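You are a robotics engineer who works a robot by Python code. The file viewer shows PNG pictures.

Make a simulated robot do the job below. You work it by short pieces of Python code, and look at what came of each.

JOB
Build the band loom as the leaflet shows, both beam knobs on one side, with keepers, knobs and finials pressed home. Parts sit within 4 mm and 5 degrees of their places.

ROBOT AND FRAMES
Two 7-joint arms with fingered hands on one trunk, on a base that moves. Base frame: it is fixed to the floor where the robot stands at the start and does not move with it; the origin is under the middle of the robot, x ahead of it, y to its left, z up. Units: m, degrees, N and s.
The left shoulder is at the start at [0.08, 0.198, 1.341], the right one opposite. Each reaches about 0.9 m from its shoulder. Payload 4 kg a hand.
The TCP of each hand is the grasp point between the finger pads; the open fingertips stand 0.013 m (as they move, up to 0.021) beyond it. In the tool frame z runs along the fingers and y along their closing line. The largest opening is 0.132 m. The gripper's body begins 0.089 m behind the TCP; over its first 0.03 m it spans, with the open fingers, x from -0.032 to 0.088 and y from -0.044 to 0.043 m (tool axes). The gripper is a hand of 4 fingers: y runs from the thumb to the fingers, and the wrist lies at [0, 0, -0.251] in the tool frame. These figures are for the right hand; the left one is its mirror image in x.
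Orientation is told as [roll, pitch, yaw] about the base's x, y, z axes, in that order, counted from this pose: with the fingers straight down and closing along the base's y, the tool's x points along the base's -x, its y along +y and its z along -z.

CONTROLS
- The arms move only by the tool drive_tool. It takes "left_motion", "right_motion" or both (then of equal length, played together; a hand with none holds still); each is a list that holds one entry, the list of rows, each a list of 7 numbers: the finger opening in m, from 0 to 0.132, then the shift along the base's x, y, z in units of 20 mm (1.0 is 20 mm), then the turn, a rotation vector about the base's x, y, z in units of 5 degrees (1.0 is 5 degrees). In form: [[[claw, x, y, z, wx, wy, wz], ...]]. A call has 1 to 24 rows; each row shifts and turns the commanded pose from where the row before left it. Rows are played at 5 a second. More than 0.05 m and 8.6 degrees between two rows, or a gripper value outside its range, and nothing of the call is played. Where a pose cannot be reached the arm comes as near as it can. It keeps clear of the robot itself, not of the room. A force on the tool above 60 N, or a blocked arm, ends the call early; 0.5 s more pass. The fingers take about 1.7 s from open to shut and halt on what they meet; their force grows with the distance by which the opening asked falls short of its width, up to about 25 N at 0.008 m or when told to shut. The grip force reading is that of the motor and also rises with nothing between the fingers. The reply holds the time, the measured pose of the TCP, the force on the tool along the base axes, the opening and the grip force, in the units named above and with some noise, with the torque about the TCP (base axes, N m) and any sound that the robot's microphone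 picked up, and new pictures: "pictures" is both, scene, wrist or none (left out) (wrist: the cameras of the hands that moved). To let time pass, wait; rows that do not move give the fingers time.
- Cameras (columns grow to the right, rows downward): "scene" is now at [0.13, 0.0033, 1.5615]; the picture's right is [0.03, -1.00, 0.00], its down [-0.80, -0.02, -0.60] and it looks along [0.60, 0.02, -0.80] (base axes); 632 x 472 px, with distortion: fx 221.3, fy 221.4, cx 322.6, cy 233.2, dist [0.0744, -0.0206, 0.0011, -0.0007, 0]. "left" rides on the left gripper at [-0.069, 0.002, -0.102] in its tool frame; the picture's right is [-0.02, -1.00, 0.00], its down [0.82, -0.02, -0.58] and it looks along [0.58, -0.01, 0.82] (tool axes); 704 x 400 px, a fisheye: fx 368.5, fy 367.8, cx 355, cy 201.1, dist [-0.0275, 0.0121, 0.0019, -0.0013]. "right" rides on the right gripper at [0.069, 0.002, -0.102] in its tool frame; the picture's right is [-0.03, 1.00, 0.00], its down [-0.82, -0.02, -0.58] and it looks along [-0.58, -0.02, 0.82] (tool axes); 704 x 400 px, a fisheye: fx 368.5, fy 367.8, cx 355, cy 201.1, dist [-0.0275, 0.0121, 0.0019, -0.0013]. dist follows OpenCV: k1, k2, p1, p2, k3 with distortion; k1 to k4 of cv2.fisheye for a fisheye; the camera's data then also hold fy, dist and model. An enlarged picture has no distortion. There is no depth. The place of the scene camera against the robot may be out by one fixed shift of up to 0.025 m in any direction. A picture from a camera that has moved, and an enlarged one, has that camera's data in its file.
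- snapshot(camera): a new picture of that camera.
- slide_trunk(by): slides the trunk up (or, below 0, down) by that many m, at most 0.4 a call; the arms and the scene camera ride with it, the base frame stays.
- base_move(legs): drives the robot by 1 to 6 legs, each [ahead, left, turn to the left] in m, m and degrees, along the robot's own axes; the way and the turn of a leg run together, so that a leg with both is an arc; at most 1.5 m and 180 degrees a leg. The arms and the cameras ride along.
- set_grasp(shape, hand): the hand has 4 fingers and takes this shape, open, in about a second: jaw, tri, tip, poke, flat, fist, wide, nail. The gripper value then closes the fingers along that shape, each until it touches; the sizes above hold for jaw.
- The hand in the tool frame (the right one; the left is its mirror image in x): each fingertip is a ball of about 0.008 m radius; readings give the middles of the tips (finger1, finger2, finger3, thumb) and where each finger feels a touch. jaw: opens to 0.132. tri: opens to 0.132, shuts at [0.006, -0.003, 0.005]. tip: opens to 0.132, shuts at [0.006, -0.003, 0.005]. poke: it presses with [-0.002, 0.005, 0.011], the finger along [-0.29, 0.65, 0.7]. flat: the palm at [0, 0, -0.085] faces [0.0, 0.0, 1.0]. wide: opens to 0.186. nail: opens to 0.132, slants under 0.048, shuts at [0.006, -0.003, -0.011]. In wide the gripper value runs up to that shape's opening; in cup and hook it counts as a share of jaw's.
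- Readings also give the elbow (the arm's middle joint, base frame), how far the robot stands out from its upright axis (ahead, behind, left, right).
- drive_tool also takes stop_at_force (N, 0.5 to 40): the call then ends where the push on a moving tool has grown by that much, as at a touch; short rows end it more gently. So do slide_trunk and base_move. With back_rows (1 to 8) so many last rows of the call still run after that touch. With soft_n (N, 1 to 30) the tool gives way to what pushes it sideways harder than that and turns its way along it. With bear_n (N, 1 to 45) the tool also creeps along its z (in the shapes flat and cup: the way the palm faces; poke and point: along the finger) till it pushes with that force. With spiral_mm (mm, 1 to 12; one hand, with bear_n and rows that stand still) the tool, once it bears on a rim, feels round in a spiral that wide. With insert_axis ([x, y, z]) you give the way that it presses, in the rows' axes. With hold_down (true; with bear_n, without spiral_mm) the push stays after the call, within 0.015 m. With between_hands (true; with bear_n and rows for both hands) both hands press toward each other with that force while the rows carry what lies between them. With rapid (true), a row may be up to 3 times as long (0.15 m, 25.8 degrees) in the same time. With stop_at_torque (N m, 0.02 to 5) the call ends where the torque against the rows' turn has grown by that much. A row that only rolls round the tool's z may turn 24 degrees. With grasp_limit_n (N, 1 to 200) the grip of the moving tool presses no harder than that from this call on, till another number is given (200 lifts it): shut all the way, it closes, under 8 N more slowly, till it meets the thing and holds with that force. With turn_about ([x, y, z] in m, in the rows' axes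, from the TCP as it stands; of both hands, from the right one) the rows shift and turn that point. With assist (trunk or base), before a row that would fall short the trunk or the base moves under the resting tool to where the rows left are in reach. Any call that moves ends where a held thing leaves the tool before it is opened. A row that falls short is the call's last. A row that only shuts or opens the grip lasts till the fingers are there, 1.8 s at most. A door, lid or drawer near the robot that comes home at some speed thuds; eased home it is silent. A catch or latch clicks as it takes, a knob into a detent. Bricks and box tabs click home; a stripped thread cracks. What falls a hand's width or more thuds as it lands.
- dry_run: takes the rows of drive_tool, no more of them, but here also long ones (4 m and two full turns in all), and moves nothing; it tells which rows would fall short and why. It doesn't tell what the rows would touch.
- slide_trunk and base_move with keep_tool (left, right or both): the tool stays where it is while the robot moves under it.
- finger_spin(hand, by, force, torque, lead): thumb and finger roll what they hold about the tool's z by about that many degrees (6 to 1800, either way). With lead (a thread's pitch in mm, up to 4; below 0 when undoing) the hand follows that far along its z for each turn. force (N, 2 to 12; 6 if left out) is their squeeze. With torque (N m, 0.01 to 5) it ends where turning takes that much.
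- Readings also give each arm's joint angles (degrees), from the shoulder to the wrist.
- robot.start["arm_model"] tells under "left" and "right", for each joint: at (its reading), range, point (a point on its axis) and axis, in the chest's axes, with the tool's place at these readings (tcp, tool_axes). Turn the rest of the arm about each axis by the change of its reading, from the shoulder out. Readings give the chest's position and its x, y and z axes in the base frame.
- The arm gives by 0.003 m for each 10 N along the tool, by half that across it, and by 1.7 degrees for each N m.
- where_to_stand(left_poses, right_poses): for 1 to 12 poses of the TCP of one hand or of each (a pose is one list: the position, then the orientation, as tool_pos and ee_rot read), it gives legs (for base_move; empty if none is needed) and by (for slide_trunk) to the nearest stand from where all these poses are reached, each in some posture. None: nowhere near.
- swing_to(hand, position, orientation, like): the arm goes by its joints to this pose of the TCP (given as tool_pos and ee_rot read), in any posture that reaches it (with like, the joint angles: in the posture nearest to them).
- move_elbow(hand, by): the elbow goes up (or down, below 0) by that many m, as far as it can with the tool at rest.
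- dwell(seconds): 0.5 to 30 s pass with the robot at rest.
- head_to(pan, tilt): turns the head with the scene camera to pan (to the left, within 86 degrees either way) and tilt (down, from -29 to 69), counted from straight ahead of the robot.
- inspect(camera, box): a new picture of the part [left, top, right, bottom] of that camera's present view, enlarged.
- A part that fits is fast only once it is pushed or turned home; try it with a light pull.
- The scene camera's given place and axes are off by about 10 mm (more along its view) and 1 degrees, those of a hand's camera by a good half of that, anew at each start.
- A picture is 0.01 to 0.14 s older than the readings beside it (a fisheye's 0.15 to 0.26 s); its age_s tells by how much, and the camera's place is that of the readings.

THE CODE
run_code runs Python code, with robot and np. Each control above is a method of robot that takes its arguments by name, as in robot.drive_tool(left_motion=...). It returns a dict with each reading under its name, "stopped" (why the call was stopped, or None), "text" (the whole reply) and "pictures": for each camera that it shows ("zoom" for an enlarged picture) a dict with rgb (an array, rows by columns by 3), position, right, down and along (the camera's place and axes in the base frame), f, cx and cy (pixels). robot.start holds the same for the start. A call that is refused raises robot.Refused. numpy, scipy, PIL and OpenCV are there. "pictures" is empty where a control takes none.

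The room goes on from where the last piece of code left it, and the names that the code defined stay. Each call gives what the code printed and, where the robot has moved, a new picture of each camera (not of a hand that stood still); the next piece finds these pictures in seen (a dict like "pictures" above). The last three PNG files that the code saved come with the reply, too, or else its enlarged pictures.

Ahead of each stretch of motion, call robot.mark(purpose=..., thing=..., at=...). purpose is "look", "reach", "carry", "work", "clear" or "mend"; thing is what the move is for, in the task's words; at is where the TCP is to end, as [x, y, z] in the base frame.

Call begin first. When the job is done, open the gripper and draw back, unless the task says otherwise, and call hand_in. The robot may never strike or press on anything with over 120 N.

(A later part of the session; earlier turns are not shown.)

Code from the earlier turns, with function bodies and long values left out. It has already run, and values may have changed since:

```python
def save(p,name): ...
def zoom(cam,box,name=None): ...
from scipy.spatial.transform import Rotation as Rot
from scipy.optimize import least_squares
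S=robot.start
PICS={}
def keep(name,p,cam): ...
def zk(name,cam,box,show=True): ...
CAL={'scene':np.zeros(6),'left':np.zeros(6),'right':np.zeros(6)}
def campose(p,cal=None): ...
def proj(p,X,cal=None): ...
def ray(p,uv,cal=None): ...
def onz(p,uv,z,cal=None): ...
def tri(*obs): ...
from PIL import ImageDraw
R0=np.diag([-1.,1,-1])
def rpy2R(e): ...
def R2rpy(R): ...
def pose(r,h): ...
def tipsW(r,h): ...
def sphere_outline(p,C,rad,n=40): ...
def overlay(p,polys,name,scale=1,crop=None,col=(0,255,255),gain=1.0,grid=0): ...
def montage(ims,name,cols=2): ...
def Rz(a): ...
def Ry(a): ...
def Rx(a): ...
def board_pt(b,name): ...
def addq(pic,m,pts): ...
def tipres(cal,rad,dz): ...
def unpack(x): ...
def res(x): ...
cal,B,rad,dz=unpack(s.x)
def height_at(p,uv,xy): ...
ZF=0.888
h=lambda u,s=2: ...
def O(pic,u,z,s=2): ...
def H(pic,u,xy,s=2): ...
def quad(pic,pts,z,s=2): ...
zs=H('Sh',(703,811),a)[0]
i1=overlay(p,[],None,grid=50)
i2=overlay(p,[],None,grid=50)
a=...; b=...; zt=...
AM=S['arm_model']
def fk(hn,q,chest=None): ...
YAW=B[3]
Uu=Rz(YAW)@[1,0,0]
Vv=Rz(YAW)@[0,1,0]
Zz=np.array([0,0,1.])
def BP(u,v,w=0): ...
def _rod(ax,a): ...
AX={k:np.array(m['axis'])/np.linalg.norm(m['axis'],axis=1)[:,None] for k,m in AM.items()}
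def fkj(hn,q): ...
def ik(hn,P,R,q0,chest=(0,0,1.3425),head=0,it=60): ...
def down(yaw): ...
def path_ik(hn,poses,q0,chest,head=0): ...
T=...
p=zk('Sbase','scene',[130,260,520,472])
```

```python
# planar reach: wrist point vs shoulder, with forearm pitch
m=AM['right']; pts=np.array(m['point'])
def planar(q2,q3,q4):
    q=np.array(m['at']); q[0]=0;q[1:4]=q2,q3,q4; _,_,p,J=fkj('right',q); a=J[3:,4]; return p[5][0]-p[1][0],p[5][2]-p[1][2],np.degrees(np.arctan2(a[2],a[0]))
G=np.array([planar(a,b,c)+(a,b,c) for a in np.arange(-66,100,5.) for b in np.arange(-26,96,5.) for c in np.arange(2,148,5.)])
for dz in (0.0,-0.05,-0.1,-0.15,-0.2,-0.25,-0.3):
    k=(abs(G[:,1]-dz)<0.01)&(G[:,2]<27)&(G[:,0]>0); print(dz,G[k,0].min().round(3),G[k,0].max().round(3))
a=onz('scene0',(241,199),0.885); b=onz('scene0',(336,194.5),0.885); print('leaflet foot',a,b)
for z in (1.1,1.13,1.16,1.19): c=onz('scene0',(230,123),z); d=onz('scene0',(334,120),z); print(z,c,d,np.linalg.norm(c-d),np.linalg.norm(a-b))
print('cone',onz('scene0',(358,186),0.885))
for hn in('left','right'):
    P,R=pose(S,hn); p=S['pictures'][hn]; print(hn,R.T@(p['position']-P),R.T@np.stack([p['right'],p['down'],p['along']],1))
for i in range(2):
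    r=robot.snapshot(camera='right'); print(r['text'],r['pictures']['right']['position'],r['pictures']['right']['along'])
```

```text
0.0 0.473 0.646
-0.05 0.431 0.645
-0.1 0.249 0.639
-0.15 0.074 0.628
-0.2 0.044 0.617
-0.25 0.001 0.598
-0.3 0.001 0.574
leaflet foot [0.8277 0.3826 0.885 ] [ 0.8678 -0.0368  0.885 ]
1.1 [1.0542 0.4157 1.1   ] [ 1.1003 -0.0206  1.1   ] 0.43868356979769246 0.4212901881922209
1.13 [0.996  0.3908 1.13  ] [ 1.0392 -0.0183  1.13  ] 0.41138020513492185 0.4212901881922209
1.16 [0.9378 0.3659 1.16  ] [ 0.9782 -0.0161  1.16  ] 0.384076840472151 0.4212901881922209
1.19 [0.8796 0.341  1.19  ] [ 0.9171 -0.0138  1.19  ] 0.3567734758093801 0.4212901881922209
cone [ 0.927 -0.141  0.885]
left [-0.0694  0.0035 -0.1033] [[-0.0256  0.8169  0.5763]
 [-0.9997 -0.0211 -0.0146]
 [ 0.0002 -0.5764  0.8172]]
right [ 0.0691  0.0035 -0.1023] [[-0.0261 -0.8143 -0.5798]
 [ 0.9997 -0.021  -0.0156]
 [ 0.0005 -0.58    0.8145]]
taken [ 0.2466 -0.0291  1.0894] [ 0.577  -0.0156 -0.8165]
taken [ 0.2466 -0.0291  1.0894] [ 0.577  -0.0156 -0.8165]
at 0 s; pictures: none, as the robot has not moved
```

```python
LOG=[]; LAST=S
def note(r,show=('left','right')):
    global LAST
    LAST=r; LOG.append({k:v for k,v in r.items() if k!='pictures'})
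    s=f"t={r['time_s']} stopped={r['stopped']}"
    for hn in show:
        s+=f"\n {hn}: P={r[hn+'_tool_pos']} rot={r[hn+'_ee_rot']} F={r[hn+'_force']} T={r[hn+'_ft_torque']} w={r[hn+'_gripper_width']} g={r[hn+'_grip_force']} q={r[hn+'_joint angles']}"
    ex=[k for k in r if k not in S and k not in('pictures',)]
    for k in ex: s+=f"\n  {k}: {r[k]}"
    print(s); return r
robot.mark(purpose='reach',thing='posts in the rack',at=[0.467,0.015,1.047])
r=note(robot.slide_trunk(by=0.06))
r=note(robot.base_move(legs=[[0.15,0.005,6.8]])); print(r['text'])
```

```text
t=1.3 stopped=None
 left: P=[0.4183, 0.3418, 1.0463] rot=[0.0, 0.0, -0.1] F=[-0.2, -0.7, 0.0] T=[0.0, -0.02, -0.01] w=0.1317 g=0.0 q=[23.1, -33.7, 94.6, 52.8, 62.2, -150.5, 129.1]
 right: P=[0.3186, -0.0314, 1.0469] rot=[0.0, 0.2, 0.0] F=[-0.5, 0.5, 0.0] T=[0.0, 0.0, -0.05] w=0.1318 g=0.1 q=[-34.9, -52.3, 91.6, 78.5, 106.7, 162.9, 51.6]
t=3.3 stopped=None
 left: P=[0.523, 0.4012, 1.0444] rot=[0.0, 0.2, 6.6] F=[-0.1, 0.2, -0.1] T=[0.0, 0.0, 0.02] w=0.1317 g=0.1 q=[23.1, -33.6, 94.8, 52.7, 62.3, -150.6, 129.2]
 right: P=[0.4685, 0.0201, 1.0474] rot=[0.0, 0.2, 6.5] F=[0.3, -0.7, 0.8] T=[0.01, 0.01, 0.02] w=0.1318 g=0.1 q=[-35.0, -52.4, 91.9, 78.3, 106.6, 163.1, 51.6]
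time_s: 3.3
left_tool_pos: [0.523, 0.4012, 1.0444]
left_ee_rot: [0.0, 0.2, 6.6]
left_force: [-0.1, 0.2, -0.1]
left_ft_torque: [0.0, 0.0, 0.02]
left_gripper_width: 0.1317
left_grip_force: 0.1
left_shape: jaw
left_fingertips: [[-0.0183, 0.0742, 0.0046], [0.018, 0.0735, 0.0058], [0.0174, -0.0735, 0.0052], [-0.019, -0.0743, 0.005]]
left_joint angles: [23.1, -33.6, 94.8, 52.7, 62.3, -150.6, 129.2]
left_elbow: [0.2655, 0.2525, 1.2077]
right_tool_pos: [0.4685, 0.0201, 1.0474]
right_ee_rot: [0.0, 0.2, 6.5]
right_force: [0.3, -0.7, 0.8]
right_ft_torque: [0.01, 0.01, 0.02]
right_gripper_width: 0.1318
right_grip_force: 0.1
right_shape: jaw
right_fingertips: [[0.0184, 0.0739, 0.0046], [-0.0179, 0.0745, 0.0049], [-0.0175, -0.0736, 0.0054], [0.0177, -0.0744, 0.0059]]
right_joint angles: [-35.0, -52.4, 91.9, 78.3, 106.6, 163.1, 51.6]
right_elbow: [0.256, -0.173, 1.1863]
trunk travel left (down, up): [-0.807, 0.033]
robot x, y, heading: [0.1484, 0.0127, 6.5]
stands out: [0.514, 0.275, 0.425, 0.354]
chest position: [0.1507, 0.0149, 1.3973]
chest axes: [[0.9933, 0.1154, -0.0029], [-0.1154, 0.9933, -0.0007], [0.0028, 0.001, 1.0]]
head pan, tilt: [1.5, 53.0]
at 3 s; pictures: scene, right, left
```

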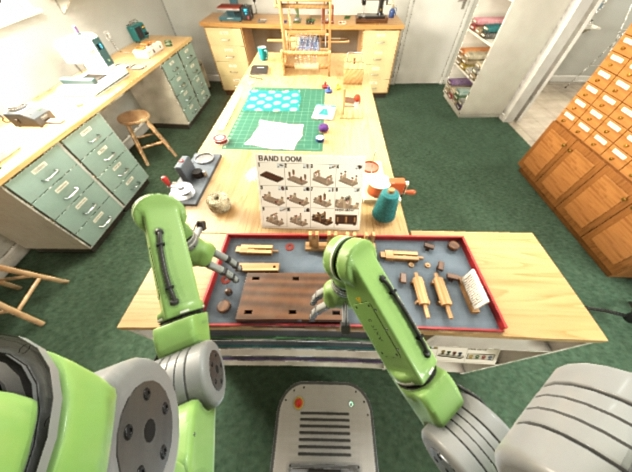

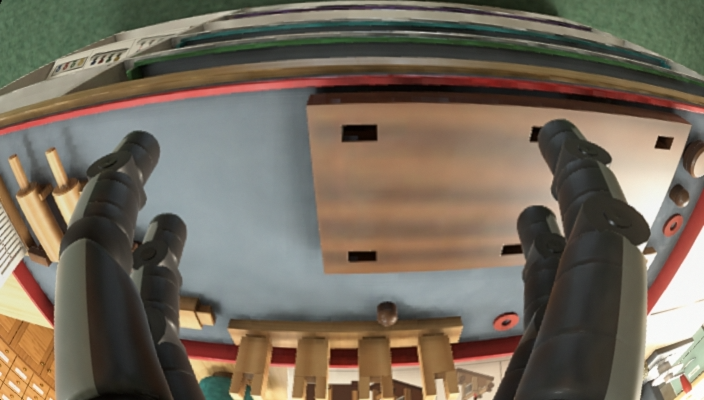

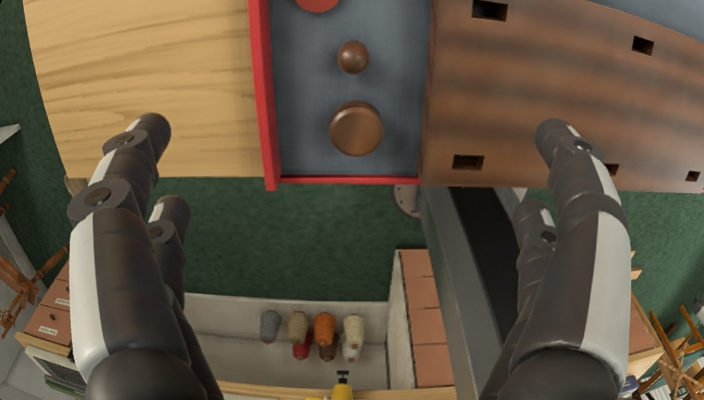

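```python
for hn in('left','right'):
    P,R=pose(r,hn); p=seen[hn]; print(hn,R.T@(p['position']-P),(R.T@np.stack([p['right'],p['down'],p['along']],1)).ravel())
from scipy.ndimage import map_coordinates, gaussian_filter, gaussian_filter1d
class Obj:
    def __init__(s,name,P=(0,0,0),R=np.eye(3)): s.name=name; s.P=np.array(P,float); s.R=np.array(R,float); s.boxes=[]; s.cyls=[]; s.segs=[]; s.circ=[]; s.sil=[]
    def box(s,lo,hi,edges=True,inset=0.0):
        lo=np.array(lo)/1000.; hi=np.array(hi)/1000.; s.boxes.append((lo,hi))
        if edges:
            for a in range(3):
                b,c=(a+1)%3,(a+2)%3
                for x in(lo[b],hi[b]):
                    for y in(lo[c],hi[c]):
                        A=np.zeros(3);Bq=np.zeros(3);A[a]=lo[a]+inset/1000;Bq[a]=hi[a]-inset/1000;A[b]=Bq[b]=x;A[c]=Bq[c]=y; s.segs.append((A,Bq))
        return s
    def seg(s,A,Bq): s.segs.append((np.array(A)/1000.,np.array(Bq)/1000.)); return s
    def loop(s,pts):
        for a,b in zip(pts,pts[1:]+pts[:1]): s.seg(a,b)
        return s
    def cyl(s,r,z0,z1,xy=(0,0),rims=(0,1),sil=True):
        c=(r/1000.,z0/1000.,z1/1000.,np.array(xy)/1000.); s.cyls.append(c)
        if sil: s.sil.append(c)
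        for k in rims: s.circle(r,(z0,z1)[k],xy)
        return s
    def circle(s,r,z,xy=(0,0)): s.circ.append((r/1000.,z/1000.,np.array(xy)/1000.)); return s
    def W(s,X): return s.P+np.asarray(X)@s.R.T
    def samples(s,C,step=0.002):
        X=[];Tn=[]
        for A,Bq in s.segs:
            L=np.linalg.norm(Bq-A); n=max(int(L/step),2); t=(np.arange(n)+.5)/n; t=0.06+0.88*t if L<0.05 else t; X.append(A+np.outer(t,Bq-A)); Tn.append(np.tile((Bq-A)/L,(n,1)))
        for r_,z,xy in s.circ:
            n=max(int(2*np.pi*r_/step),16); t=np.arange(n)*2*np.pi/n; X.append(np.c_[xy[0]+r_*np.cos(t),xy[1]+r_*np.sin(t),np.full(n,z)]); Tn.append(np.c_[-np.sin(t),np.cos(t),0*t])
        c=(C-s.P)@s.R
        for r_,z0,z1,xy in s.sil:
            d=c[:2]-xy; L=np.linalg.norm(d)
            if L<=r_: continue
            for sg in(1,-1):
                a=np.arctan2(d[1],d[0])+sg*np.arccos(r_/L); n=max(int((z1-z0)/step),2); z=z0+(z1-z0)*(0.08+0.84*(np.arange(n)+.5)/n)
                X.append(np.c_[np.full(n,xy[0]+r_*np.cos(a)),np.full(n,xy[1]+r_*np.sin(a)),z]); Tn.append(np.tile([0,0,1.],(n,1)))
        return np.vstack(X),np.vstack(Tn)
    def hides(s,C,XW,eps=0.0003):
        c=(C-s.P)@s.R; D=(XW-s.P)@s.R-c; hid=np.zeros(len(D),bool); Dn=np.where(abs(D)<1e-12,1e-12,D)
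        for lo,hi in s.boxes:
            t0=(lo+eps-c)/Dn; t1=(hi-eps-c)/Dn; a=np.minimum(t0,t1).max(1); b=np.maximum(t0,t1).min(1); hid|=(a<b)&(a<1)&(b>0)
        for r_,z0,z1,xy in s.cyls:
            o=c[:2]-xy; A=(D[:,:2]**2).sum(1)+1e-15; Bq=D[:,:2]@o; Cq=o@o-(r_-eps)**2; disc=Bq*Bq-A*Cq; sq=np.sqrt(np.maximum(disc,0))
            t0=(z0+eps-c[2])/Dn[:,2]; t1=(z1-eps-c[2])/Dn[:,2]
            a=np.maximum((-Bq-sq)/A,np.minimum(t0,t1)); b=np.minimum((-Bq+sq)/A,np.maximum(t0,t1)); hid|=(disc>0)&(a<b)&(a<1)&(b>0)
        return hid
def cap_hides(C,XW,A,Bq,rad):
    D=XW-C; hid=np.zeros(len(D),bool); n=int(np.linalg.norm(Bq-A)/0.004)+2
    for t in np.linspace(0,1,n):
        Q=A+t*(Bq-A)-C; k=np.clip(D@Q/(D*D).sum(1),0,1); hid|=np.linalg.norm(D*k[:,None]-Q,axis=1)<rad
    return hid
def hand_caps(r,hn):
    P,R=pose(r,hn); caps=[]
    for t in np.array(r[hn+'_fingertips']):
        sg=np.sign(t[1]) if abs(t[1])>1e-3 else 1; base=np.array([0.018*np.sign(t[0]),sg*0.028,-0.092]); L=np.linalg.norm(t-base)
        mid=(base+t)/2+np.array([0,sg*0.012,0]); caps+=[(P+R@base,P+R@mid,0.018),(P+R@mid,P+R@(t*0.75+mid*0.25),0.015),(P+R@(t*0.75+mid*0.25),P+R@t,0.0105)]
    caps.append((P+R@[0,0,-0.135],P+R@[0,0,-0.26],0.052))
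    sx=1 if hn=='right' else -1; 
    return caps
def arm_caps(r,hn):
    Rc=np.array(r['chest axes']).T; _,_,pts,_=fkj(hn,r[hn+'_joint angles']); pts=pts@Rc.T+r['chest position']; P,R=pose(r,hn); sx=1 if hn=='right' else -1
    return [(pts[i],pts[i+1],0.06) for i in (2,3,4)]+[(P+R@[sx*0.03,0,-0.115],P+R@[sx*0.075,0,-0.11],0.02)]
SHOT=[0]
def shoot(name,cam,X,rad,show=False):
    raw=robot.snapshot(camera=cam)['pictures'][cam]; raw=dict(raw); raw['cam']=cam
    uv=proj(raw,sphere_outline(raw,np.array(X,float),rad)); H_,W_=raw['rgb'].shape[:2]
    lo=uv.min(0); hi=uv.max(0); c=(lo+hi)/2; hw=(hi-lo)/2
    c=np.clip(c,[6,6],[W_-6,H_-6]); box=[max(0,c[0]-hw[0]),max(0,c[1]-hw[1]),min(W_,c[0]+hw[0]),min(H_,c[1]+hw[1])]
    p=zk(name,cam,[int(round(b)) for b in box],show); p['r']={k:v for k,v in LAST.items() if k not in('pictures','text')}; p['shot']=(cam,LAST['time_s']); return p
def visible(p,o,others=(),step=0.002):
    C,Rc=campose(p); X,Tn=o.samples(C,step); XW=o.W(X); ok=((XW-C)@Rc[:,2])>0.02
    for q in [o]+[q for q in others if q is not o]: ok&=~q.hides(C,XW)
    if 'r' in p:
        for hn in('left','right'):
            caps=hand_caps(p['r'],hn)+(arm_caps(p['r'],hn) if p['cam']!=hn else [])
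            if p['cam']==hn: caps=caps[:-1]
            for A,Bq,rad in caps: ok&=~cap_hides(C,XW,A,Bq,rad)
    uv=proj(p,XW); H_,W_=p['rgb'].shape[:2]; ok&=(uv[:,0]>4)&(uv[:,1]>4)&(uv[:,0]<W_-5)&(uv[:,1]<H_-5)
    return X[ok],Tn[ok]
def edges(p,o,rng_mm,others=(),step=0.002,thr=1.2):
    X,Tn=visible(p,o,others,step)
    if len(X)==0: return X,np.zeros((0,2)),np.zeros((0,2)),np.zeros(0)
    if 'g' not in p: p['g']=gaussian_filter(60*np.log(p['rgb'].astype(float)+25),(0.8,0.8,0))
    XW=o.W(X); uv=proj(p,XW); t=proj(p,XW+1e-4*Tn@o.R.T)-uv; t/=np.linalg.norm(t,axis=1)[:,None]+1e-12; n=np.c_[-t[:,1],t[:,0]]
    C,Rc=campose(p); ppm=p['f']/((XW-C)@Rc[:,2])/1000; K=max(3,int(np.ceil(rng_mm*np.median(ppm)))); ss=np.arange(-K-2,K+2.01,0.5); al=np.array([-3,-1.5,0,1.5,3])
    Q=uv[:,None,None,:]+ss[None,:,None,None]*n[:,None,None,:]+al[None,None,:,None]*t[:,None,None,:]
    pr=np.stack([map_coordinates(p['g'][...,c],[Q[...,1],Q[...,0]],order=1,mode='nearest').mean(2) for c in range(3)],-1)
    g=np.linalg.norm(gaussian_filter1d(pr,1.5,axis=1,order=1),axis=2)*2
    pk=(g[:,1:-1]>=g[:,:-2])&(g[:,1:-1]>g[:,2:]); sc=np.where(pk,np.sqrt(g[:,1:-1])*np.exp(-0.5*(ss[1:-1]/(0.8*K))**2),0); sc[:,:3]=0; sc[:,-3:]=0
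    i=sc.argmax(1)+1; j=np.arange(len(i)); a,b,c=g[j,i-1],g[j,i],g[j,i+1]; off=ss[i]+0.25*(a-c)/np.minimum(a-2*b+c,-1e-9)
    ok=(b>thr)&(sc.max(1)>0)
    return X[ok],(uv+off[:,None]*n)[ok],n[ok],ppm[ok]
def draw(p,objs,name=None,scale=1,gain=1.0,others=(),crop=None,grid=0):
    if isinstance(p,str): p=PICS[p]
    im=overlay(p,[],None,scale=scale,gain=gain,crop=crop,grid=grid); d=ImageDraw.Draw(im); o0=np.array(crop[:2]) if crop else 0
    for o in objs:
        X,_=visible(p,o,list(objs)+list(others),0.0012)
        if len(X):
            for u in (proj(p,o.W(X))-o0+.5)*scale-.5: d.point((round(u[0]),round(u[1])),fill=(0,255,255)); d.point((round(u[0])+1,round(u[1])),fill=(0,255,255))
    if name: im.save(name)
    return im
def fit(o,pics,sp=(3,3,3),sr=(3,3,3),rngs=(3,2,1.2,0.7,0.5),others=(),frame=None,quiet=False,thr=1.2):
    """pose fit; priors sp (mm) and sr (deg) along the axes of frame (default: board axes)"""
    F=Rz(YAW) if frame is None else frame; P0,R0_=o.P.copy(),o.R.copy(); x=np.zeros(6); sg=np.r_[np.array(sp)/1000,np.radians(sr)]+1e-7
    pics=[PICS[p] if isinstance(p,str) else p for p in pics]
    def ps(x): return P0+F@(x[:3]*sg[:3]), Rot.from_rotvec(F@(x[3:]*sg[3:])).as_matrix()@R0_
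    for rg in rngs:
        o.P,o.R=ps(x); E=[(p,)+edges(p,o,rg,others,thr=thr) for p in pics]; E=[e for e in E if len(e[1])]
        if not E: print('no edges'); return o
        def f(x):
            P,R=ps(x); rr=np.concatenate([((proj(p,P+X@R.T)-uv)*n).sum(1)/ppm for p,X,uv,n,ppm in E]); c=max(0.15,rg/4)
            return np.r_[np.sign(rr)*np.sqrt(np.log1p((rr/c)**2))*c/0.4,x]
        s=least_squares(f,x); x=s.x
    o.P,o.R=ps(x); rr=np.concatenate([((proj(p,o.W(X))-uv)*n).sum(1)/ppm for p,X,uv,n,ppm in E]); sd=np.sqrt(np.diag(np.linalg.inv(s.jac.T@s.jac)))*sg
    if not quiet: print(f"{o.name}: P={o.P} moved mm {np.round(x[:3]*sg[:3]*1000,2)} deg {np.round(np.degrees(x[3:]*sg[3:]),2)} sd {np.round(sd[:3]*1000,2)} {np.round(np.degrees(sd[3:]),2)} n={len(rr)} med={np.median(abs(rr)):.2f}")
    return o
def mk_board(P,yaw,mu=12.9,mv=24.7,W=158.5,L=350):
    o=Obj('board',P,Rz(yaw)); o.box((-W/2,-L/2,-24),(W/2,L/2,0),edges=False); o.loop([(-W/2,-L/2,0),(W/2,-L/2,0),(W/2,L/2,0),(-W/2,L/2,0)])
    for u in(-57.5,57.5):
        for v in(-140,0,140): o.loop([(u-mu/2,v-mv/2,0),(u+mu/2,v-mv/2,0),(u+mu/2,v+mv/2,0),(u-mu/2,v+mv/2,0)])
    return o
board=mk_board(B[:3],B[3])
shoot('R1a','right',BP(0,-0.14),0.09); shoot('R1b','right',BP(-0.03,0.1),0.09); shoot('L1a','left',BP(0,0.14),0.085); shoot('L1b','left',BP(0,-0.05),0.1); shoot('S1a','scene',BP(0,0.08),0.11)
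montage([draw(k,[board]) for k in('R1a','R1b')],'a.png'); montage([draw(k,[board]) for k in('L1a','L1b')],'b.png'); draw('S1a',[board],'c.png',scale=1.5)
```

```text
left [-0.0701  0.0015 -0.1043] [-0.0244  0.8167  0.5766 -0.9997 -0.0196 -0.0145 -0.0006 -0.5768  0.8169]
right [ 0.0717  0.0014 -0.1017] [-0.0224 -0.8165 -0.5769  0.9997 -0.017  -0.0148  0.0023 -0.5772  0.8167]
at 3 s; pictures: a.png, b.png, c.png
```

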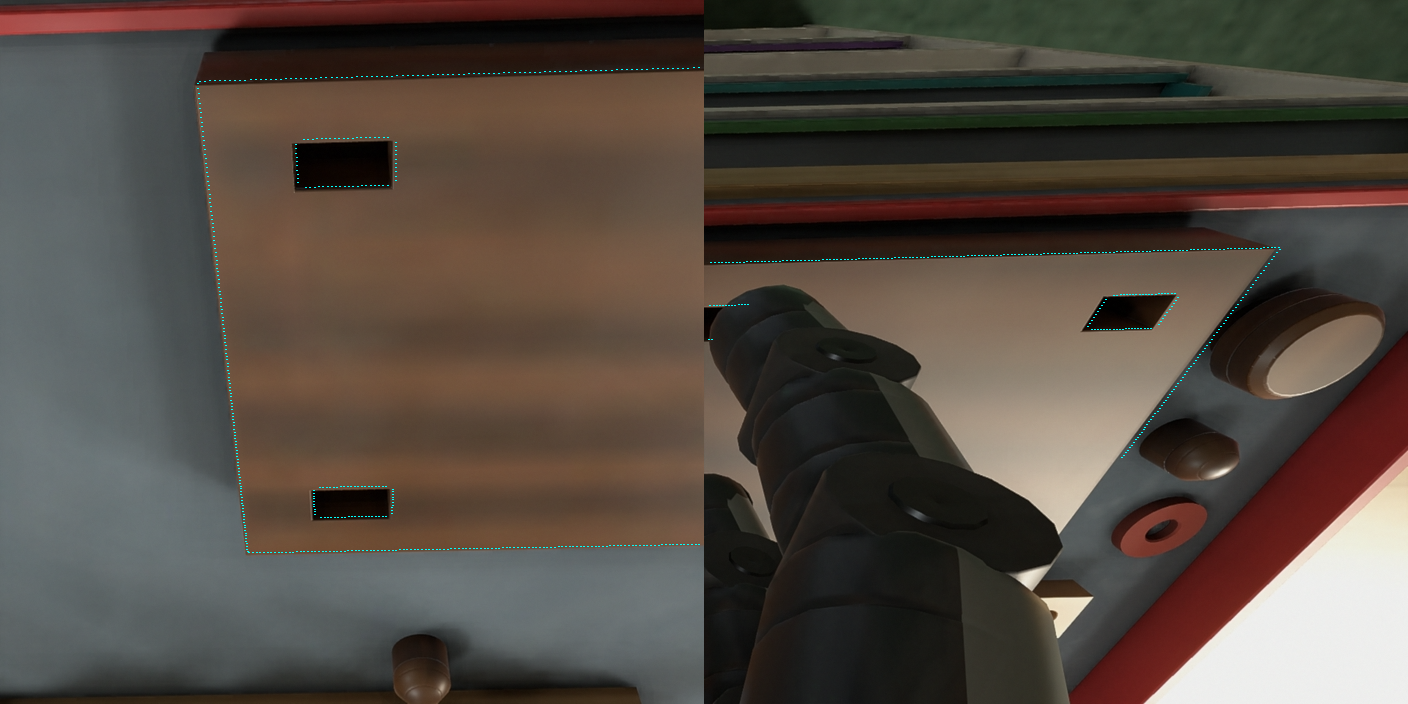

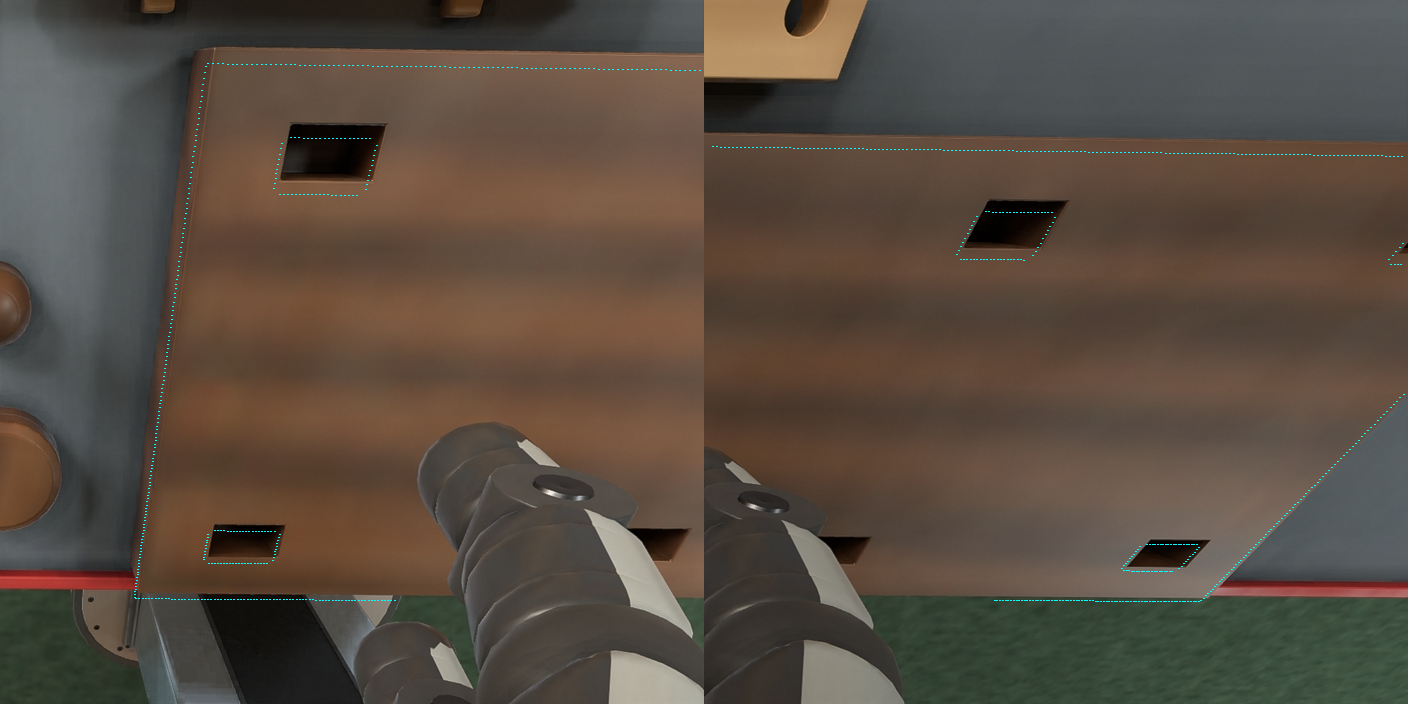

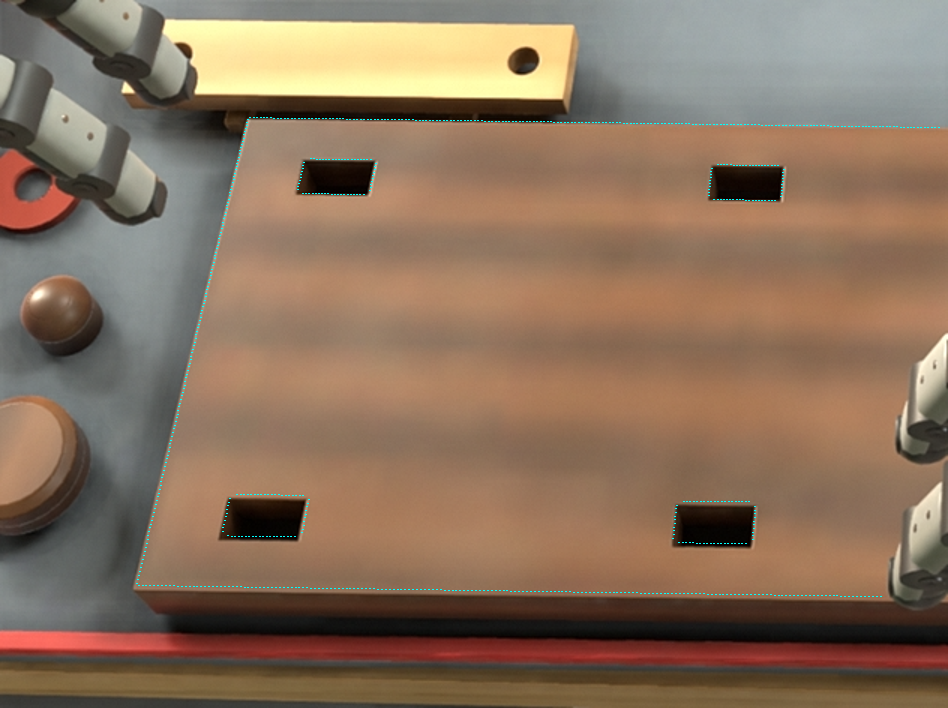

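```python
import copy
for k,p in PICS.items():
    if 'shot' not in p: p['shot']=(p['cam'],0.0); p['r']={a:b for a,b in S.items() if a not in('pictures','text','arm_model')}
EO=[]   # (pic, objname, X, uv, n, ppm)
def gather(o,pics,others=(),sp=(3,3,3),sr=(1,1,1),rngs=(4,3,2,1,0.6),step=0.003):
    q=copy.deepcopy(o); fit(q,pics,sp,sr,rngs,others=[a for a in others if a is not o])
    for k in pics:
        EO[:]=[e for e in EO if not(e[0]==k and e[1]==o.name)]
        X,uv,n,ppm=edges(PICS[k],q,0.6,[a for a in others if a is not o],step)
        if len(X): EO.append((k,o.name,X,uv,n,ppm))
    return q
for pics in (['R1a','R1b'],['L1a','L1b'],['S1a'],['L0a','L0c'],['R0a'],['S0a','S0b']): gather(board,pics)
STATIC={'board':board}
def bundle(sn=(0.0005,0.06),apply=True,names=None):
    E=[e for e in EO if e[1] in STATIC]; shots=sorted({PICS[e[0]]['shot'] for e in E}); si={s:i for i,s in enumerate(shots)}; on=sorted({e[1] for e in E}); oi={s:i for i,s in enumerate(on)}
    n0=18+2+2; n1=n0+4*len(on); cnt={}
    for e in E: cnt[(PICS[e[0]]['shot'],e[1])]=cnt.get((PICS[e[0]]['shot'],e[1]),0)+len(e[2])
    def f(x,detail=False):
        cal={'scene':x[0:6],'left':x[6:12],'right':x[12:18]}; out=[]; det=[]
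        for k,nm,X,uv,n,ppm in E:
            p=PICS[k]; j=si[p['shot']]; c={p['cam']:cal[p['cam']]+x[n1+6*j:n1+6*j+6]}; o=STATIC[nm]; d=x[n0+4*oi[nm]:n0+4*oi[nm]+4]
            Xs=X*[1+x[20],1+x[21],1] if nm=='board' else X
            rr=((proj(p,o.P+d[:3]+Xs@(Rot.from_rotvec([0,0,d[3]]).as_matrix()@o.R).T,c)-uv)*n).sum(1)/ppm; det.append((k,nm,len(rr),round(float(np.median(abs(rr))),2)))
            out.append(np.sign(rr)*np.sqrt(np.log1p((rr/0.3)**2))*0.3/0.25*min(1,np.sqrt(40/cnt[(p['shot'],nm)])))
        if detail: return det
        out.append(np.array(tipres(cal,0.008+x[18],x[19]))); out+=[x[:3]/0.015,x[3:6]/np.radians(0.8)]
        for a in(6,12): out+=[x[a:a+3]/0.004,x[a+3:a+6]/np.radians(0.45)]
        out+=[x[18:20]/0.001,x[20:22]/0.01,x[n0:n1]/0.02,(x[n1:].reshape(-1,6)/np.r_[[sn[0]]*3,[np.radians(sn[1])]*3]).ravel()]
        return np.concatenate(out)
    x=np.r_[CAL['scene'],CAL['left'],CAL['right'],np.zeros(4+4*len(on)+6*len(shots))]
    s=least_squares(f,x,x_scale=0.002,max_nfev=40); x=s.x; sd=np.sqrt(np.diag(np.linalg.inv(s.jac.T@s.jac)))
    print('cost',round(2*s.cost,1),'scale',x[20:22],'tip',x[18:20])
    for i,c in enumerate(('scene','left','right')): print(c,np.round(x[6*i:6*i+3]*1000,2),np.round(np.degrees(x[6*i+3:6*i+6]),2),'sd',np.round(sd[6*i:6*i+3]*1000,2),np.round(np.degrees(sd[6*i+3:6*i+6]),2))
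    for nm in on: d=x[n0+4*oi[nm]:][:4]; print(nm,STATIC[nm].P+d[:3],round(np.degrees(d[3]),2),'sd',np.round(sd[n0+4*oi[nm]:][:3]*1000,2))
    for sh in shots: d=x[n1+6*si[sh]:][:6]; print('  ',sh,np.round(d[:3]*1000,2),np.round(np.degrees(d[3:]),2))
    print(f(x,True))
    if apply:
        for i,c in enumerate(('scene','left','right')): CAL[c]=x[6*i:6*i+6].copy()
        for nm in on: d=x[n0+4*oi[nm]:][:4]; o=STATIC[nm]; o.P=o.P+d[:3]; o.R=Rot.from_rotvec([0,0,d[3]]).as_matrix()@o.R
    return x
x=bundle((0.0001,0.01),apply=False); x=bundle((0.0007,0.08),apply=False)
```

```text
board: P=[0.5423 0.1727 0.9121] moved mm [ 0.63 -0.51 -0.03] deg [-0.27  0.18 -0.  ] sd [0.08 0.06 0.11] [0.07 0.08 0.03] n=462 med=0.05
board: P=[0.5448 0.1725 0.9129] moved mm [ 3.08 -1.    0.74] deg [ 0.15  0.47 -0.16] sd [0.04 0.07 0.13] [0.02 0.1  0.02] n=522 med=0.11
board: P=[0.539  0.1718 0.9167] moved mm [-2.75 -0.96  4.63] deg [-0.25 -0.09 -0.14] sd [0.21 0.19 0.57] [0.11 0.11 0.04] n=456 med=0.11
board: P=[0.5414 0.1733 0.9116] moved mm [-0.18  0.27 -0.46] deg [0.02 0.02 0.07] sd [0.07 0.08 0.73] [0.22 0.66 0.05] n=225 med=0.03
board: P=[0.5408 0.1728 0.9125] moved mm [-0.81 -0.24  0.41] deg [ 0.    0.   -0.01] sd [0.86 0.05 0.57] [0.11 0.09 0.05] n=234 med=0.04
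board: P=[0.5411 0.1733 0.9128] moved mm [-0.47  0.22  0.7 ] deg [ 0.03  0.   -0.01] sd [0.19 0.09 0.3 ] [0.06 0.05 0.04] n=654 med=0.07
cost 208.0 scale [ 0.0081 -0.0002] tip [ 0.0002 -0.0001]
scene [-13.22   4.64 -22.7 ] [0.88 0.6  0.31] sd [1.4  1.55 1.2 ] [0.1  0.1  0.05]
left [ 3.52  0.28 -0.39] [-0.88 -0.43  0.54] sd [0.3  0.81 1.1 ] [0.12 0.06 0.05]
right [ 0.49 -1.95  3.26] [0.19 0.17 0.13] sd [0.33 0.75 1.09] [0.04 0.07 0.04]
board [0.5422 0.1731 0.9137] -0.05 sd [0.27 0.23 1.29]
   ('left', 0.0) [ 0.11 -0.23 -0.13] [0.01 0.   0.  ]
   ('left', 3.3) [-0.12  0.14  0.09] [-0.01 -0.   -0.  ]
   ('right', 0.0) [-0.05  0.04  0.01] [-0. -0.  0.]
   ('right', 3.3) [ 0.07 -0.09 -0.07] [ 0.  0. -0.]
   ('scene', 0.0) [ 0.04  0.08 -0.01] [-0.01  0.01 -0.  ]
   ('scene', 3.3) [-0.03 -0.07  0.01] [ 0.01 -0.    0.  ]
[('R1a', 'board', 189, 0.35), ('R1b', 'board', 117, 0.09), ('L1a', 'board', 170, 0.33), ('L1b', 'board', 178, 0.1), ('S1a', 'board', 304, 0.11), ('L0a', 'board', 73, 0.18), ('L0c', 'board', 77, 0.06), ('R0a', 'board', 156, 0.06), ('S0a', 'board', 255, 0.1), ('S0b', 'board', 180, 0.09)]
cost 96.1 scale [0.0086 0.0015] tip [ 0.0006 -0.0002]
scene [-12.76   3.24 -21.64] [0.78 0.55 0.28] sd [1.72 1.87 1.65] [0.14 0.14 0.1 ]
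left [2.8  2.85 1.02] [ 0.24 -0.2   0.56] sd [0.39 0.86 1.14] [0.16 0.1  0.09]
right [ 0.69 -2.34  4.96] [0.13 0.03 0.1 ] sd [0.39 0.79 1.14] [0.09 0.1  0.09]
board [0.5434 0.1728 0.9116] -0.02 sd [0.48 0.43 1.41]
   ('left', 0.0) [ 0.25 -0.91 -0.76] [ 0.05 -0.    0.06]
   ('left', 3.3) [-0.91  0.97  0.48] [-0.04 -0.03 -0.04]
   ('right', 0.0) [-0.21  0.38  0.6 ] [ 0.06  0.   -0.03]
   ('right', 3.3) [ 0.09 -0.47 -0.61] [-0.05 -0.01  0.03]
   ('scene', 0.0) [ 0.3   0.25 -0.21] [-0.01  0.05 -0.  ]
   ('scene', 3.3) [ 0.08 -0.18  0.43] [ 0.01  0.03 -0.02]
[('R1a', 'board', 189, 0.09), ('R1b', 'board', 117, 0.03), ('L1a', 'board', 170, 0.1), ('L1b', 'board', 178, 0.05), ('S1a', 'board', 304, 0.09), ('L0a', 'board', 73, 0.05), ('L0c', 'board', 77, 0.04), ('R0a', 'board', 156, 0.06), ('S0a', 'board', 255, 0.08), ('S0b', 'board', 180, 0.1)]
at 3 s; pictures: none, as the robot has not moved
```

```python
def mk_board(P,yaw,mu=13.0,mv=24.8,W=160,L=350,du=58):
    o=Obj('board',P,Rz(yaw)); o.box((-W/2,-L/2,-24),(W/2,L/2,0),edges=False); o.loop([(-W/2,-L/2,0),(W/2,-L/2,0),(W/2,L/2,0),(-W/2,L/2,0)])
    for u in(-du,du):
        for v in(-140,0,140): o.loop([(u-mu/2,v-mv/2,0),(u+mu/2,v-mv/2,0),(u+mu/2,v+mv/2,0),(u-mu/2,v+mv/2,0)])
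    return o
x=bundle((0.0007,0.08)); board=mk_board(board.P,6.80); STATIC['board']=board; YAW=6.80; Uu=Rz(YAW)@[1,0,0]; Vv=Rz(YAW)@[0,1,0]
def BP(u,v,w=0): return board.W([u,v,w])
def toB(X): return (np.asarray(X)-board.P)@board.R
for pics in (['R1a','R1b'],['L1a','L1b'],['S1a'],['L0a','L0c'],['R0a'],['S0a','S0b']): gather(board,pics)
def mk_post(name,P,R,Hh=78,sl=28):
    o=Obj(name,P,R); o.box((-9,-18,0),(9,18,Hh-sl),edges=False); o.box((-9,-18,Hh-sl),(9,-6.5,Hh),edges=False); o.box((-9,6.5,Hh-sl),(9,18,Hh),edges=False); o.box((-6,-12,-17),(6,12,0),edges=False)
    o.loop([(-9,-18,0),(9,-18,0),(9,18,0),(-9,18,0)])
    for a in(-1,1):
        for b in(-1,1): o.seg((9*a,18*b,0),(9*a,18*b,Hh)); o.seg((9*a,6.5*b,Hh-sl+2),(9*a,6.5*b,Hh-3)); o.seg((9*a,9*b,Hh),(9*a,18*b,Hh)); o.seg((6*a,12*b,0),(6*a,12*b,-14))
        o.seg((-9,18*a,Hh),(9,18*a,Hh))
    return o
posts=[mk_post(f'post{i+1}',(x_+0.002,y_,0.9055),Rz(YAW)) for i,(x_,y_) in enumerate([(0.7534,0.1389),(0.7618,0.0698),(0.770,0.0004),(0.7785,-0.069)])]
rack=Obj('rack',(0.768,0.035,0.888),Rz(YAW)).box((-22,-139,0),(22,139,15.5),edges=False)
shoot('R1c','right',posts[0].W([0,-0.035,0.03]),0.09); shoot('R1d','right',posts[2].W([0,-0.035,0.03]),0.09)
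for o,pp in zip(posts,(['R1c','Sp1'],['R1c','Sp1'],['R1d','Sp2'],['R1d','Sp2'])): fit(o,pp,(4,3,4),(.3,.3,1.5),others=[rack]+posts); print(toB(o.P))
montage([draw(k,posts,others=[rack]) for k in('R1c','R1d')],'a.png'); montage([draw(k,posts,others=[rack]) for k in('Sp1','Sp2')],'b.png')
```

```text
cost 96.1 scale [0.0086 0.0015] tip [ 0.0006 -0.0002]
scene [-12.76   3.24 -21.64] [0.78 0.55 0.28] sd [1.72 1.87 1.65] [0.14 0.14 0.1 ]
left [2.8  2.85 1.02] [ 0.24 -0.2   0.56] sd [0.39 0.86 1.14] [0.16 0.1  0.09]
right [ 0.69 -2.34  4.96] [0.13 0.03 0.1 ] sd [0.39 0.79 1.14] [0.09 0.1  0.09]
board [0.5434 0.1728 0.9116] -0.02 sd [0.48 0.43 1.41]
   ('left', 0.0) [ 0.25 -0.91 -0.76] [ 0.05 -0.    0.06]
   ('left', 3.3) [-0.91  0.97  0.48] [-0.04 -0.03 -0.04]
   ('right', 0.0) [-0.21  0.38  0.6 ] [ 0.06  0.   -0.03]
   ('right', 3.3) [ 0.09 -0.47 -0.61] [-0.05 -0.01  0.03]
   ('scene', 0.0) [ 0.3   0.25 -0.21] [-0.01  0.05 -0.  ]
   ('scene', 3.3) [ 0.08 -0.18  0.43] [ 0.01  0.03 -0.02]
[('R1a', 'board', 189, 0.09), ('R1b', 'board', 117, 0.03), ('L1a', 'board', 170, 0.1), ('L1b', 'board', 178, 0.05), ('S1a', 'board', 304, 0.09), ('L0a', 'board', 73, 0.05), ('L0c', 'board', 77, 0.04), ('R0a', 'board', 156, 0.06), ('S0a', 'board', 255, 0.08), ('S0b', 'board', 180, 0.1)]
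board: P=[0.5436 0.1726 0.9116] moved mm [ 0.23 -0.24 -0.04] deg [-0.1   0.4   0.01] sd [0.08 0.06 0.11] [0.07 0.08 0.03] n=462 med=0.04
board: P=[0.5447 0.1718 0.9114] moved mm [ 1.17 -1.15 -0.26] deg [-0.13  0.03  0.  ] sd [0.03 0.08 0.12] [0.02 0.09 0.01] n=522 med=0.06
board: P=[0.5431 0.1738 0.9108] moved mm [-0.13  1.08 -0.81] deg [ 0.13 -0.11  0.03] sd [0.19 0.18 0.5 ] [0.1  0.1  0.04] n=459 med=0.07
board: P=[0.5422 0.1734 0.9118] moved mm [-1.04  0.78  0.15] deg [ 0.05 -0.16  0.07] sd [0.08 0.08 0.8 ] [0.26 0.74 0.06] n=226 med=0.04
board: P=[0.5422 0.1726 0.9127] moved mm [-1.18 -0.05  1.02] deg [-0.04  0.05 -0.07] sd [0.87 0.05 0.56] [0.11 0.09 0.05] n=236 med=0.05
board: P=[0.543  0.1734 0.9129] moved mm [-0.31  0.68  1.27] deg [0.14 0.25 0.11] sd [0.19 0.08 0.3 ] [0.06 0.05 0.04] n=655 med=0.07
post1: P=[0.7614 0.1404 0.9028] moved mm [ 6.11  0.75 -2.71] deg [-0.28 -0.08 -0.71] sd [0.44 0.08 0.2 ] [0.08 0.26 0.23] n=362 med=0.14
[ 0.2127 -0.058  -0.0089]
post2: P=[0.7682 0.0697 0.9031] moved mm [ 4.31 -0.62 -2.43] deg [-0.32  0.01 -1.67] sd [0.61 0.11 0.3 ] [0.11 0.28 0.31] n=347 med=0.35
[ 0.211  -0.129  -0.0086]
post3: P=[ 0.7747 -0.0001  0.9042] moved mm [ 2.61 -0.86 -1.26] deg [-0.43  0.05 -1.03] sd [0.3  0.09 0.22] [0.09 0.16 0.28] n=421 med=0.27
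[ 0.2092 -0.1991 -0.0074]
post4: P=[ 0.7771 -0.0686  0.9079] moved mm [-3.32  0.75  2.44] deg [-0.16  0.08 -0.03] sd [0.42 0.14 0.29] [0.11 0.25 0.25] n=384 med=0.27
[ 0.2035 -0.2674 -0.0037]
at 3 s; pictures: a.png, b.png
```

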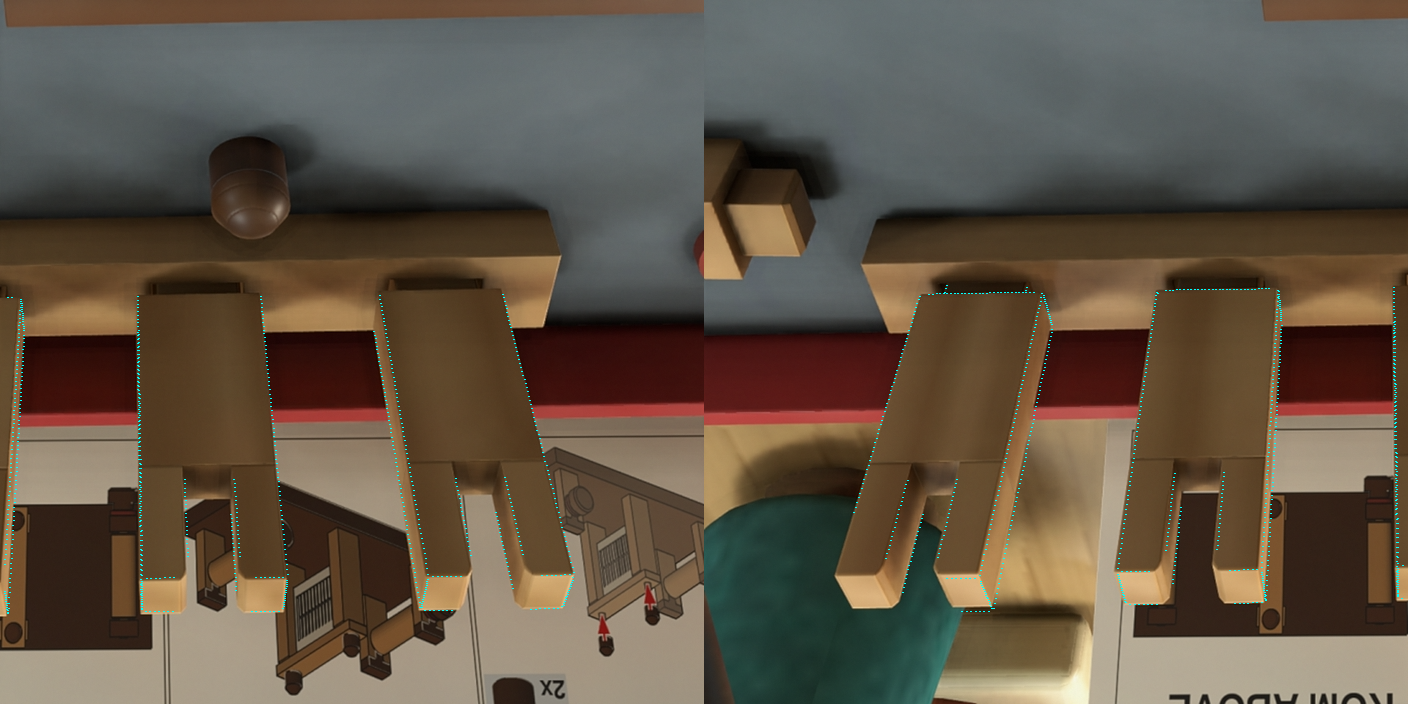

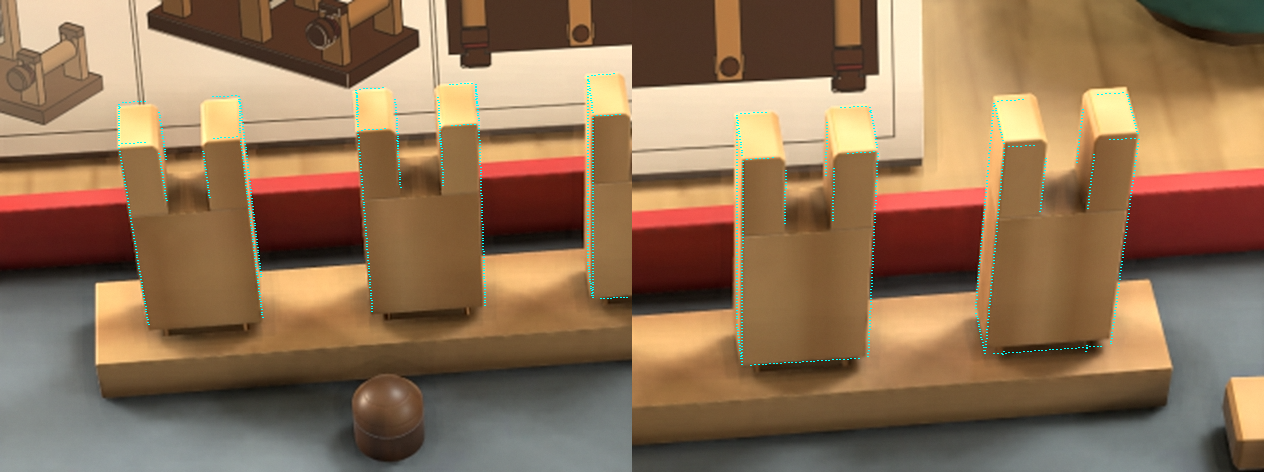

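```python
SHC={}
def campose(p,cal=None):
    c=(cal[p['cam']] if cal else CAL[p['cam']]+SHC.get(p.get('shot'),0))
    if '_R' not in p:
        R=np.stack([p['right'],p['down'],p['along']],1); u,s,vt=np.linalg.svd(R); p['_R']=u@vt
    R=p['_R']
    return np.array(p['position'])+R@c[:3], R@Rot.from_rotvec(c[3:]).as_matrix()
def anchor(pics,objs,sp=1.0,sr=0.1,rngs=(3,2,1.2,0.7,0.5),others=(),quiet=False):
    pics=[PICS[p] if isinstance(p,str) else p for p in pics]; sh=pics[0]['shot']; cam=pics[0]['cam']; sg=np.r_[[sp/1000]*3,[np.radians(sr)]*3]; x=np.zeros(6); SHC[sh]=np.zeros(6)
    for rg in rngs:
        E=[(p,o)+edges(p,o,rg,list(others)+list(objs)) for p in pics for o in objs]; E=[e for e in E if len(e[2])]
        if not E: print('no edges'); return
        def f(x):
            c={cam:CAL[cam]+x*sg}; rr=np.concatenate([((proj(p,o.W(X),c)-uv)*n).sum(1)/ppm for p,o,X,uv,n,ppm in E]); k=max(0.15,rg/4); f.rr=rr
            return np.r_[np.sign(rr)*np.sqrt(np.log1p((rr/k)**2))*k/0.4,x]
        x=least_squares(f,x).x; SHC[sh]=x*sg
    f(x); d=pics[0]['_R']@SHC[sh][:3]
    if not quiet: print('anchor',sh,'board axes mm',np.round(d@board.R*1000,2),'deg',np.round(np.degrees(pics[0]['_R']@SHC[sh][3:])@board.R,2),'n',len(f.rr),'med',round(float(np.median(abs(f.rr))),2))
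for pics in (['R1a','R1b'],['L1a','L1b'],['S1a'],['L0a','L0c'],['R0a'],['S0a','S0b']): anchor(pics,[board])
for nm,a,b in [('bl',(262,294),(371,314)),('br',(138,295),(482,306)),('tl',(287,577),(357,132)),('tr',(140,578),(478,123)),('slot',(139,467),(480,191)),('backr',(141,612),(472.5,83))]:
    X,e=tri(('R1c',a),('Sp1',b)); print(nm,toB(X),e)
for nm,a,b in [('4bl',(1043-704,292),h((709,693))),('4br',(920-704,295),h((953,674))),('4tl',(983-704,571),h((745,282))),('4tr',(835-704,576),h((1012,266)))]:
    X,e=tri(('R1d',a),('Sp2',b)); print(nm,toB(X),e)
print('floor',toB(tri(('R1c',(548,210)),('Sp1',h((206,796))))[0]),toB(tri(('R1c',(561,256)),('Sp1',h((193,730))))[0]),toB(tri(('R1c',(544,326)),('Sp1',h((192,567))))[0]), height_at('R0a',(69,195),BP(-.08,-.175))[0]-board.P[2])
```

```text
anchor ('right', 3.3) board axes mm [-1.36  0.54 -0.26] deg [-0.02 -0.2  -0.05] n 467 med 0.06
anchor ('left', 3.3) board axes mm [-1.08  0.64  0.61] deg [ 0.11  0.02 -0.  ] n 519 med 0.06
anchor ('scene', 3.3) board axes mm [ 0.35 -0.06  0.27] deg [-0.06  0.   -0.01] n 458 med 0.07
anchor ('left', 0.0) board axes mm [ 1.11 -0.61 -0.09] deg [-0.04 -0.03 -0.06] n 225 med 0.04
anchor ('right', 0.0) board axes mm [ 0.7  -0.21 -0.51] deg [0.01 0.03 0.05] n 240 med 0.05
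anchor ('scene', 0.0) board axes mm [-1.12 -0.66  0.15] deg [-0.04 -0.03 -0.04] n 649 med 0.08
bl [ 0.196  -0.1113 -0.0033] [np.float64(0.9), np.float64(0.9)]
br [ 0.1984 -0.1468 -0.0055] [np.float64(0.6), np.float64(0.6)]
tl [ 0.1979 -0.1111  0.0723] [np.float64(0.7), np.float64(0.7)]
tr [ 0.1996 -0.1471  0.0712] [np.float64(0.7), np.float64(0.7)]
slot [ 0.1986 -0.1471  0.0444] [np.float64(0.7), np.float64(0.7)]
backr [ 0.2168 -0.147   0.0717] [np.float64(0.5), np.float64(0.5)]
4bl [ 0.2023 -0.2524 -0.0085] [np.float64(1.0), np.float64(1.0)]
4br [ 0.2007 -0.288  -0.0068] [np.float64(0.2), np.float64(0.2)]
4tl [ 0.2019 -0.2517  0.0699] [np.float64(0.9), np.float64(0.9)]
4tr [ 0.1993 -0.2875  0.0718] [np.float64(0.5), np.float64(0.5)]
floor [ 0.1869 -0.025  -0.0234] [ 0.1874 -0.0249 -0.0083] [ 0.2234 -0.0246 -0.0089] -0.023509596973211866
at 3 s; pictures: none, as the robot has not moved
```

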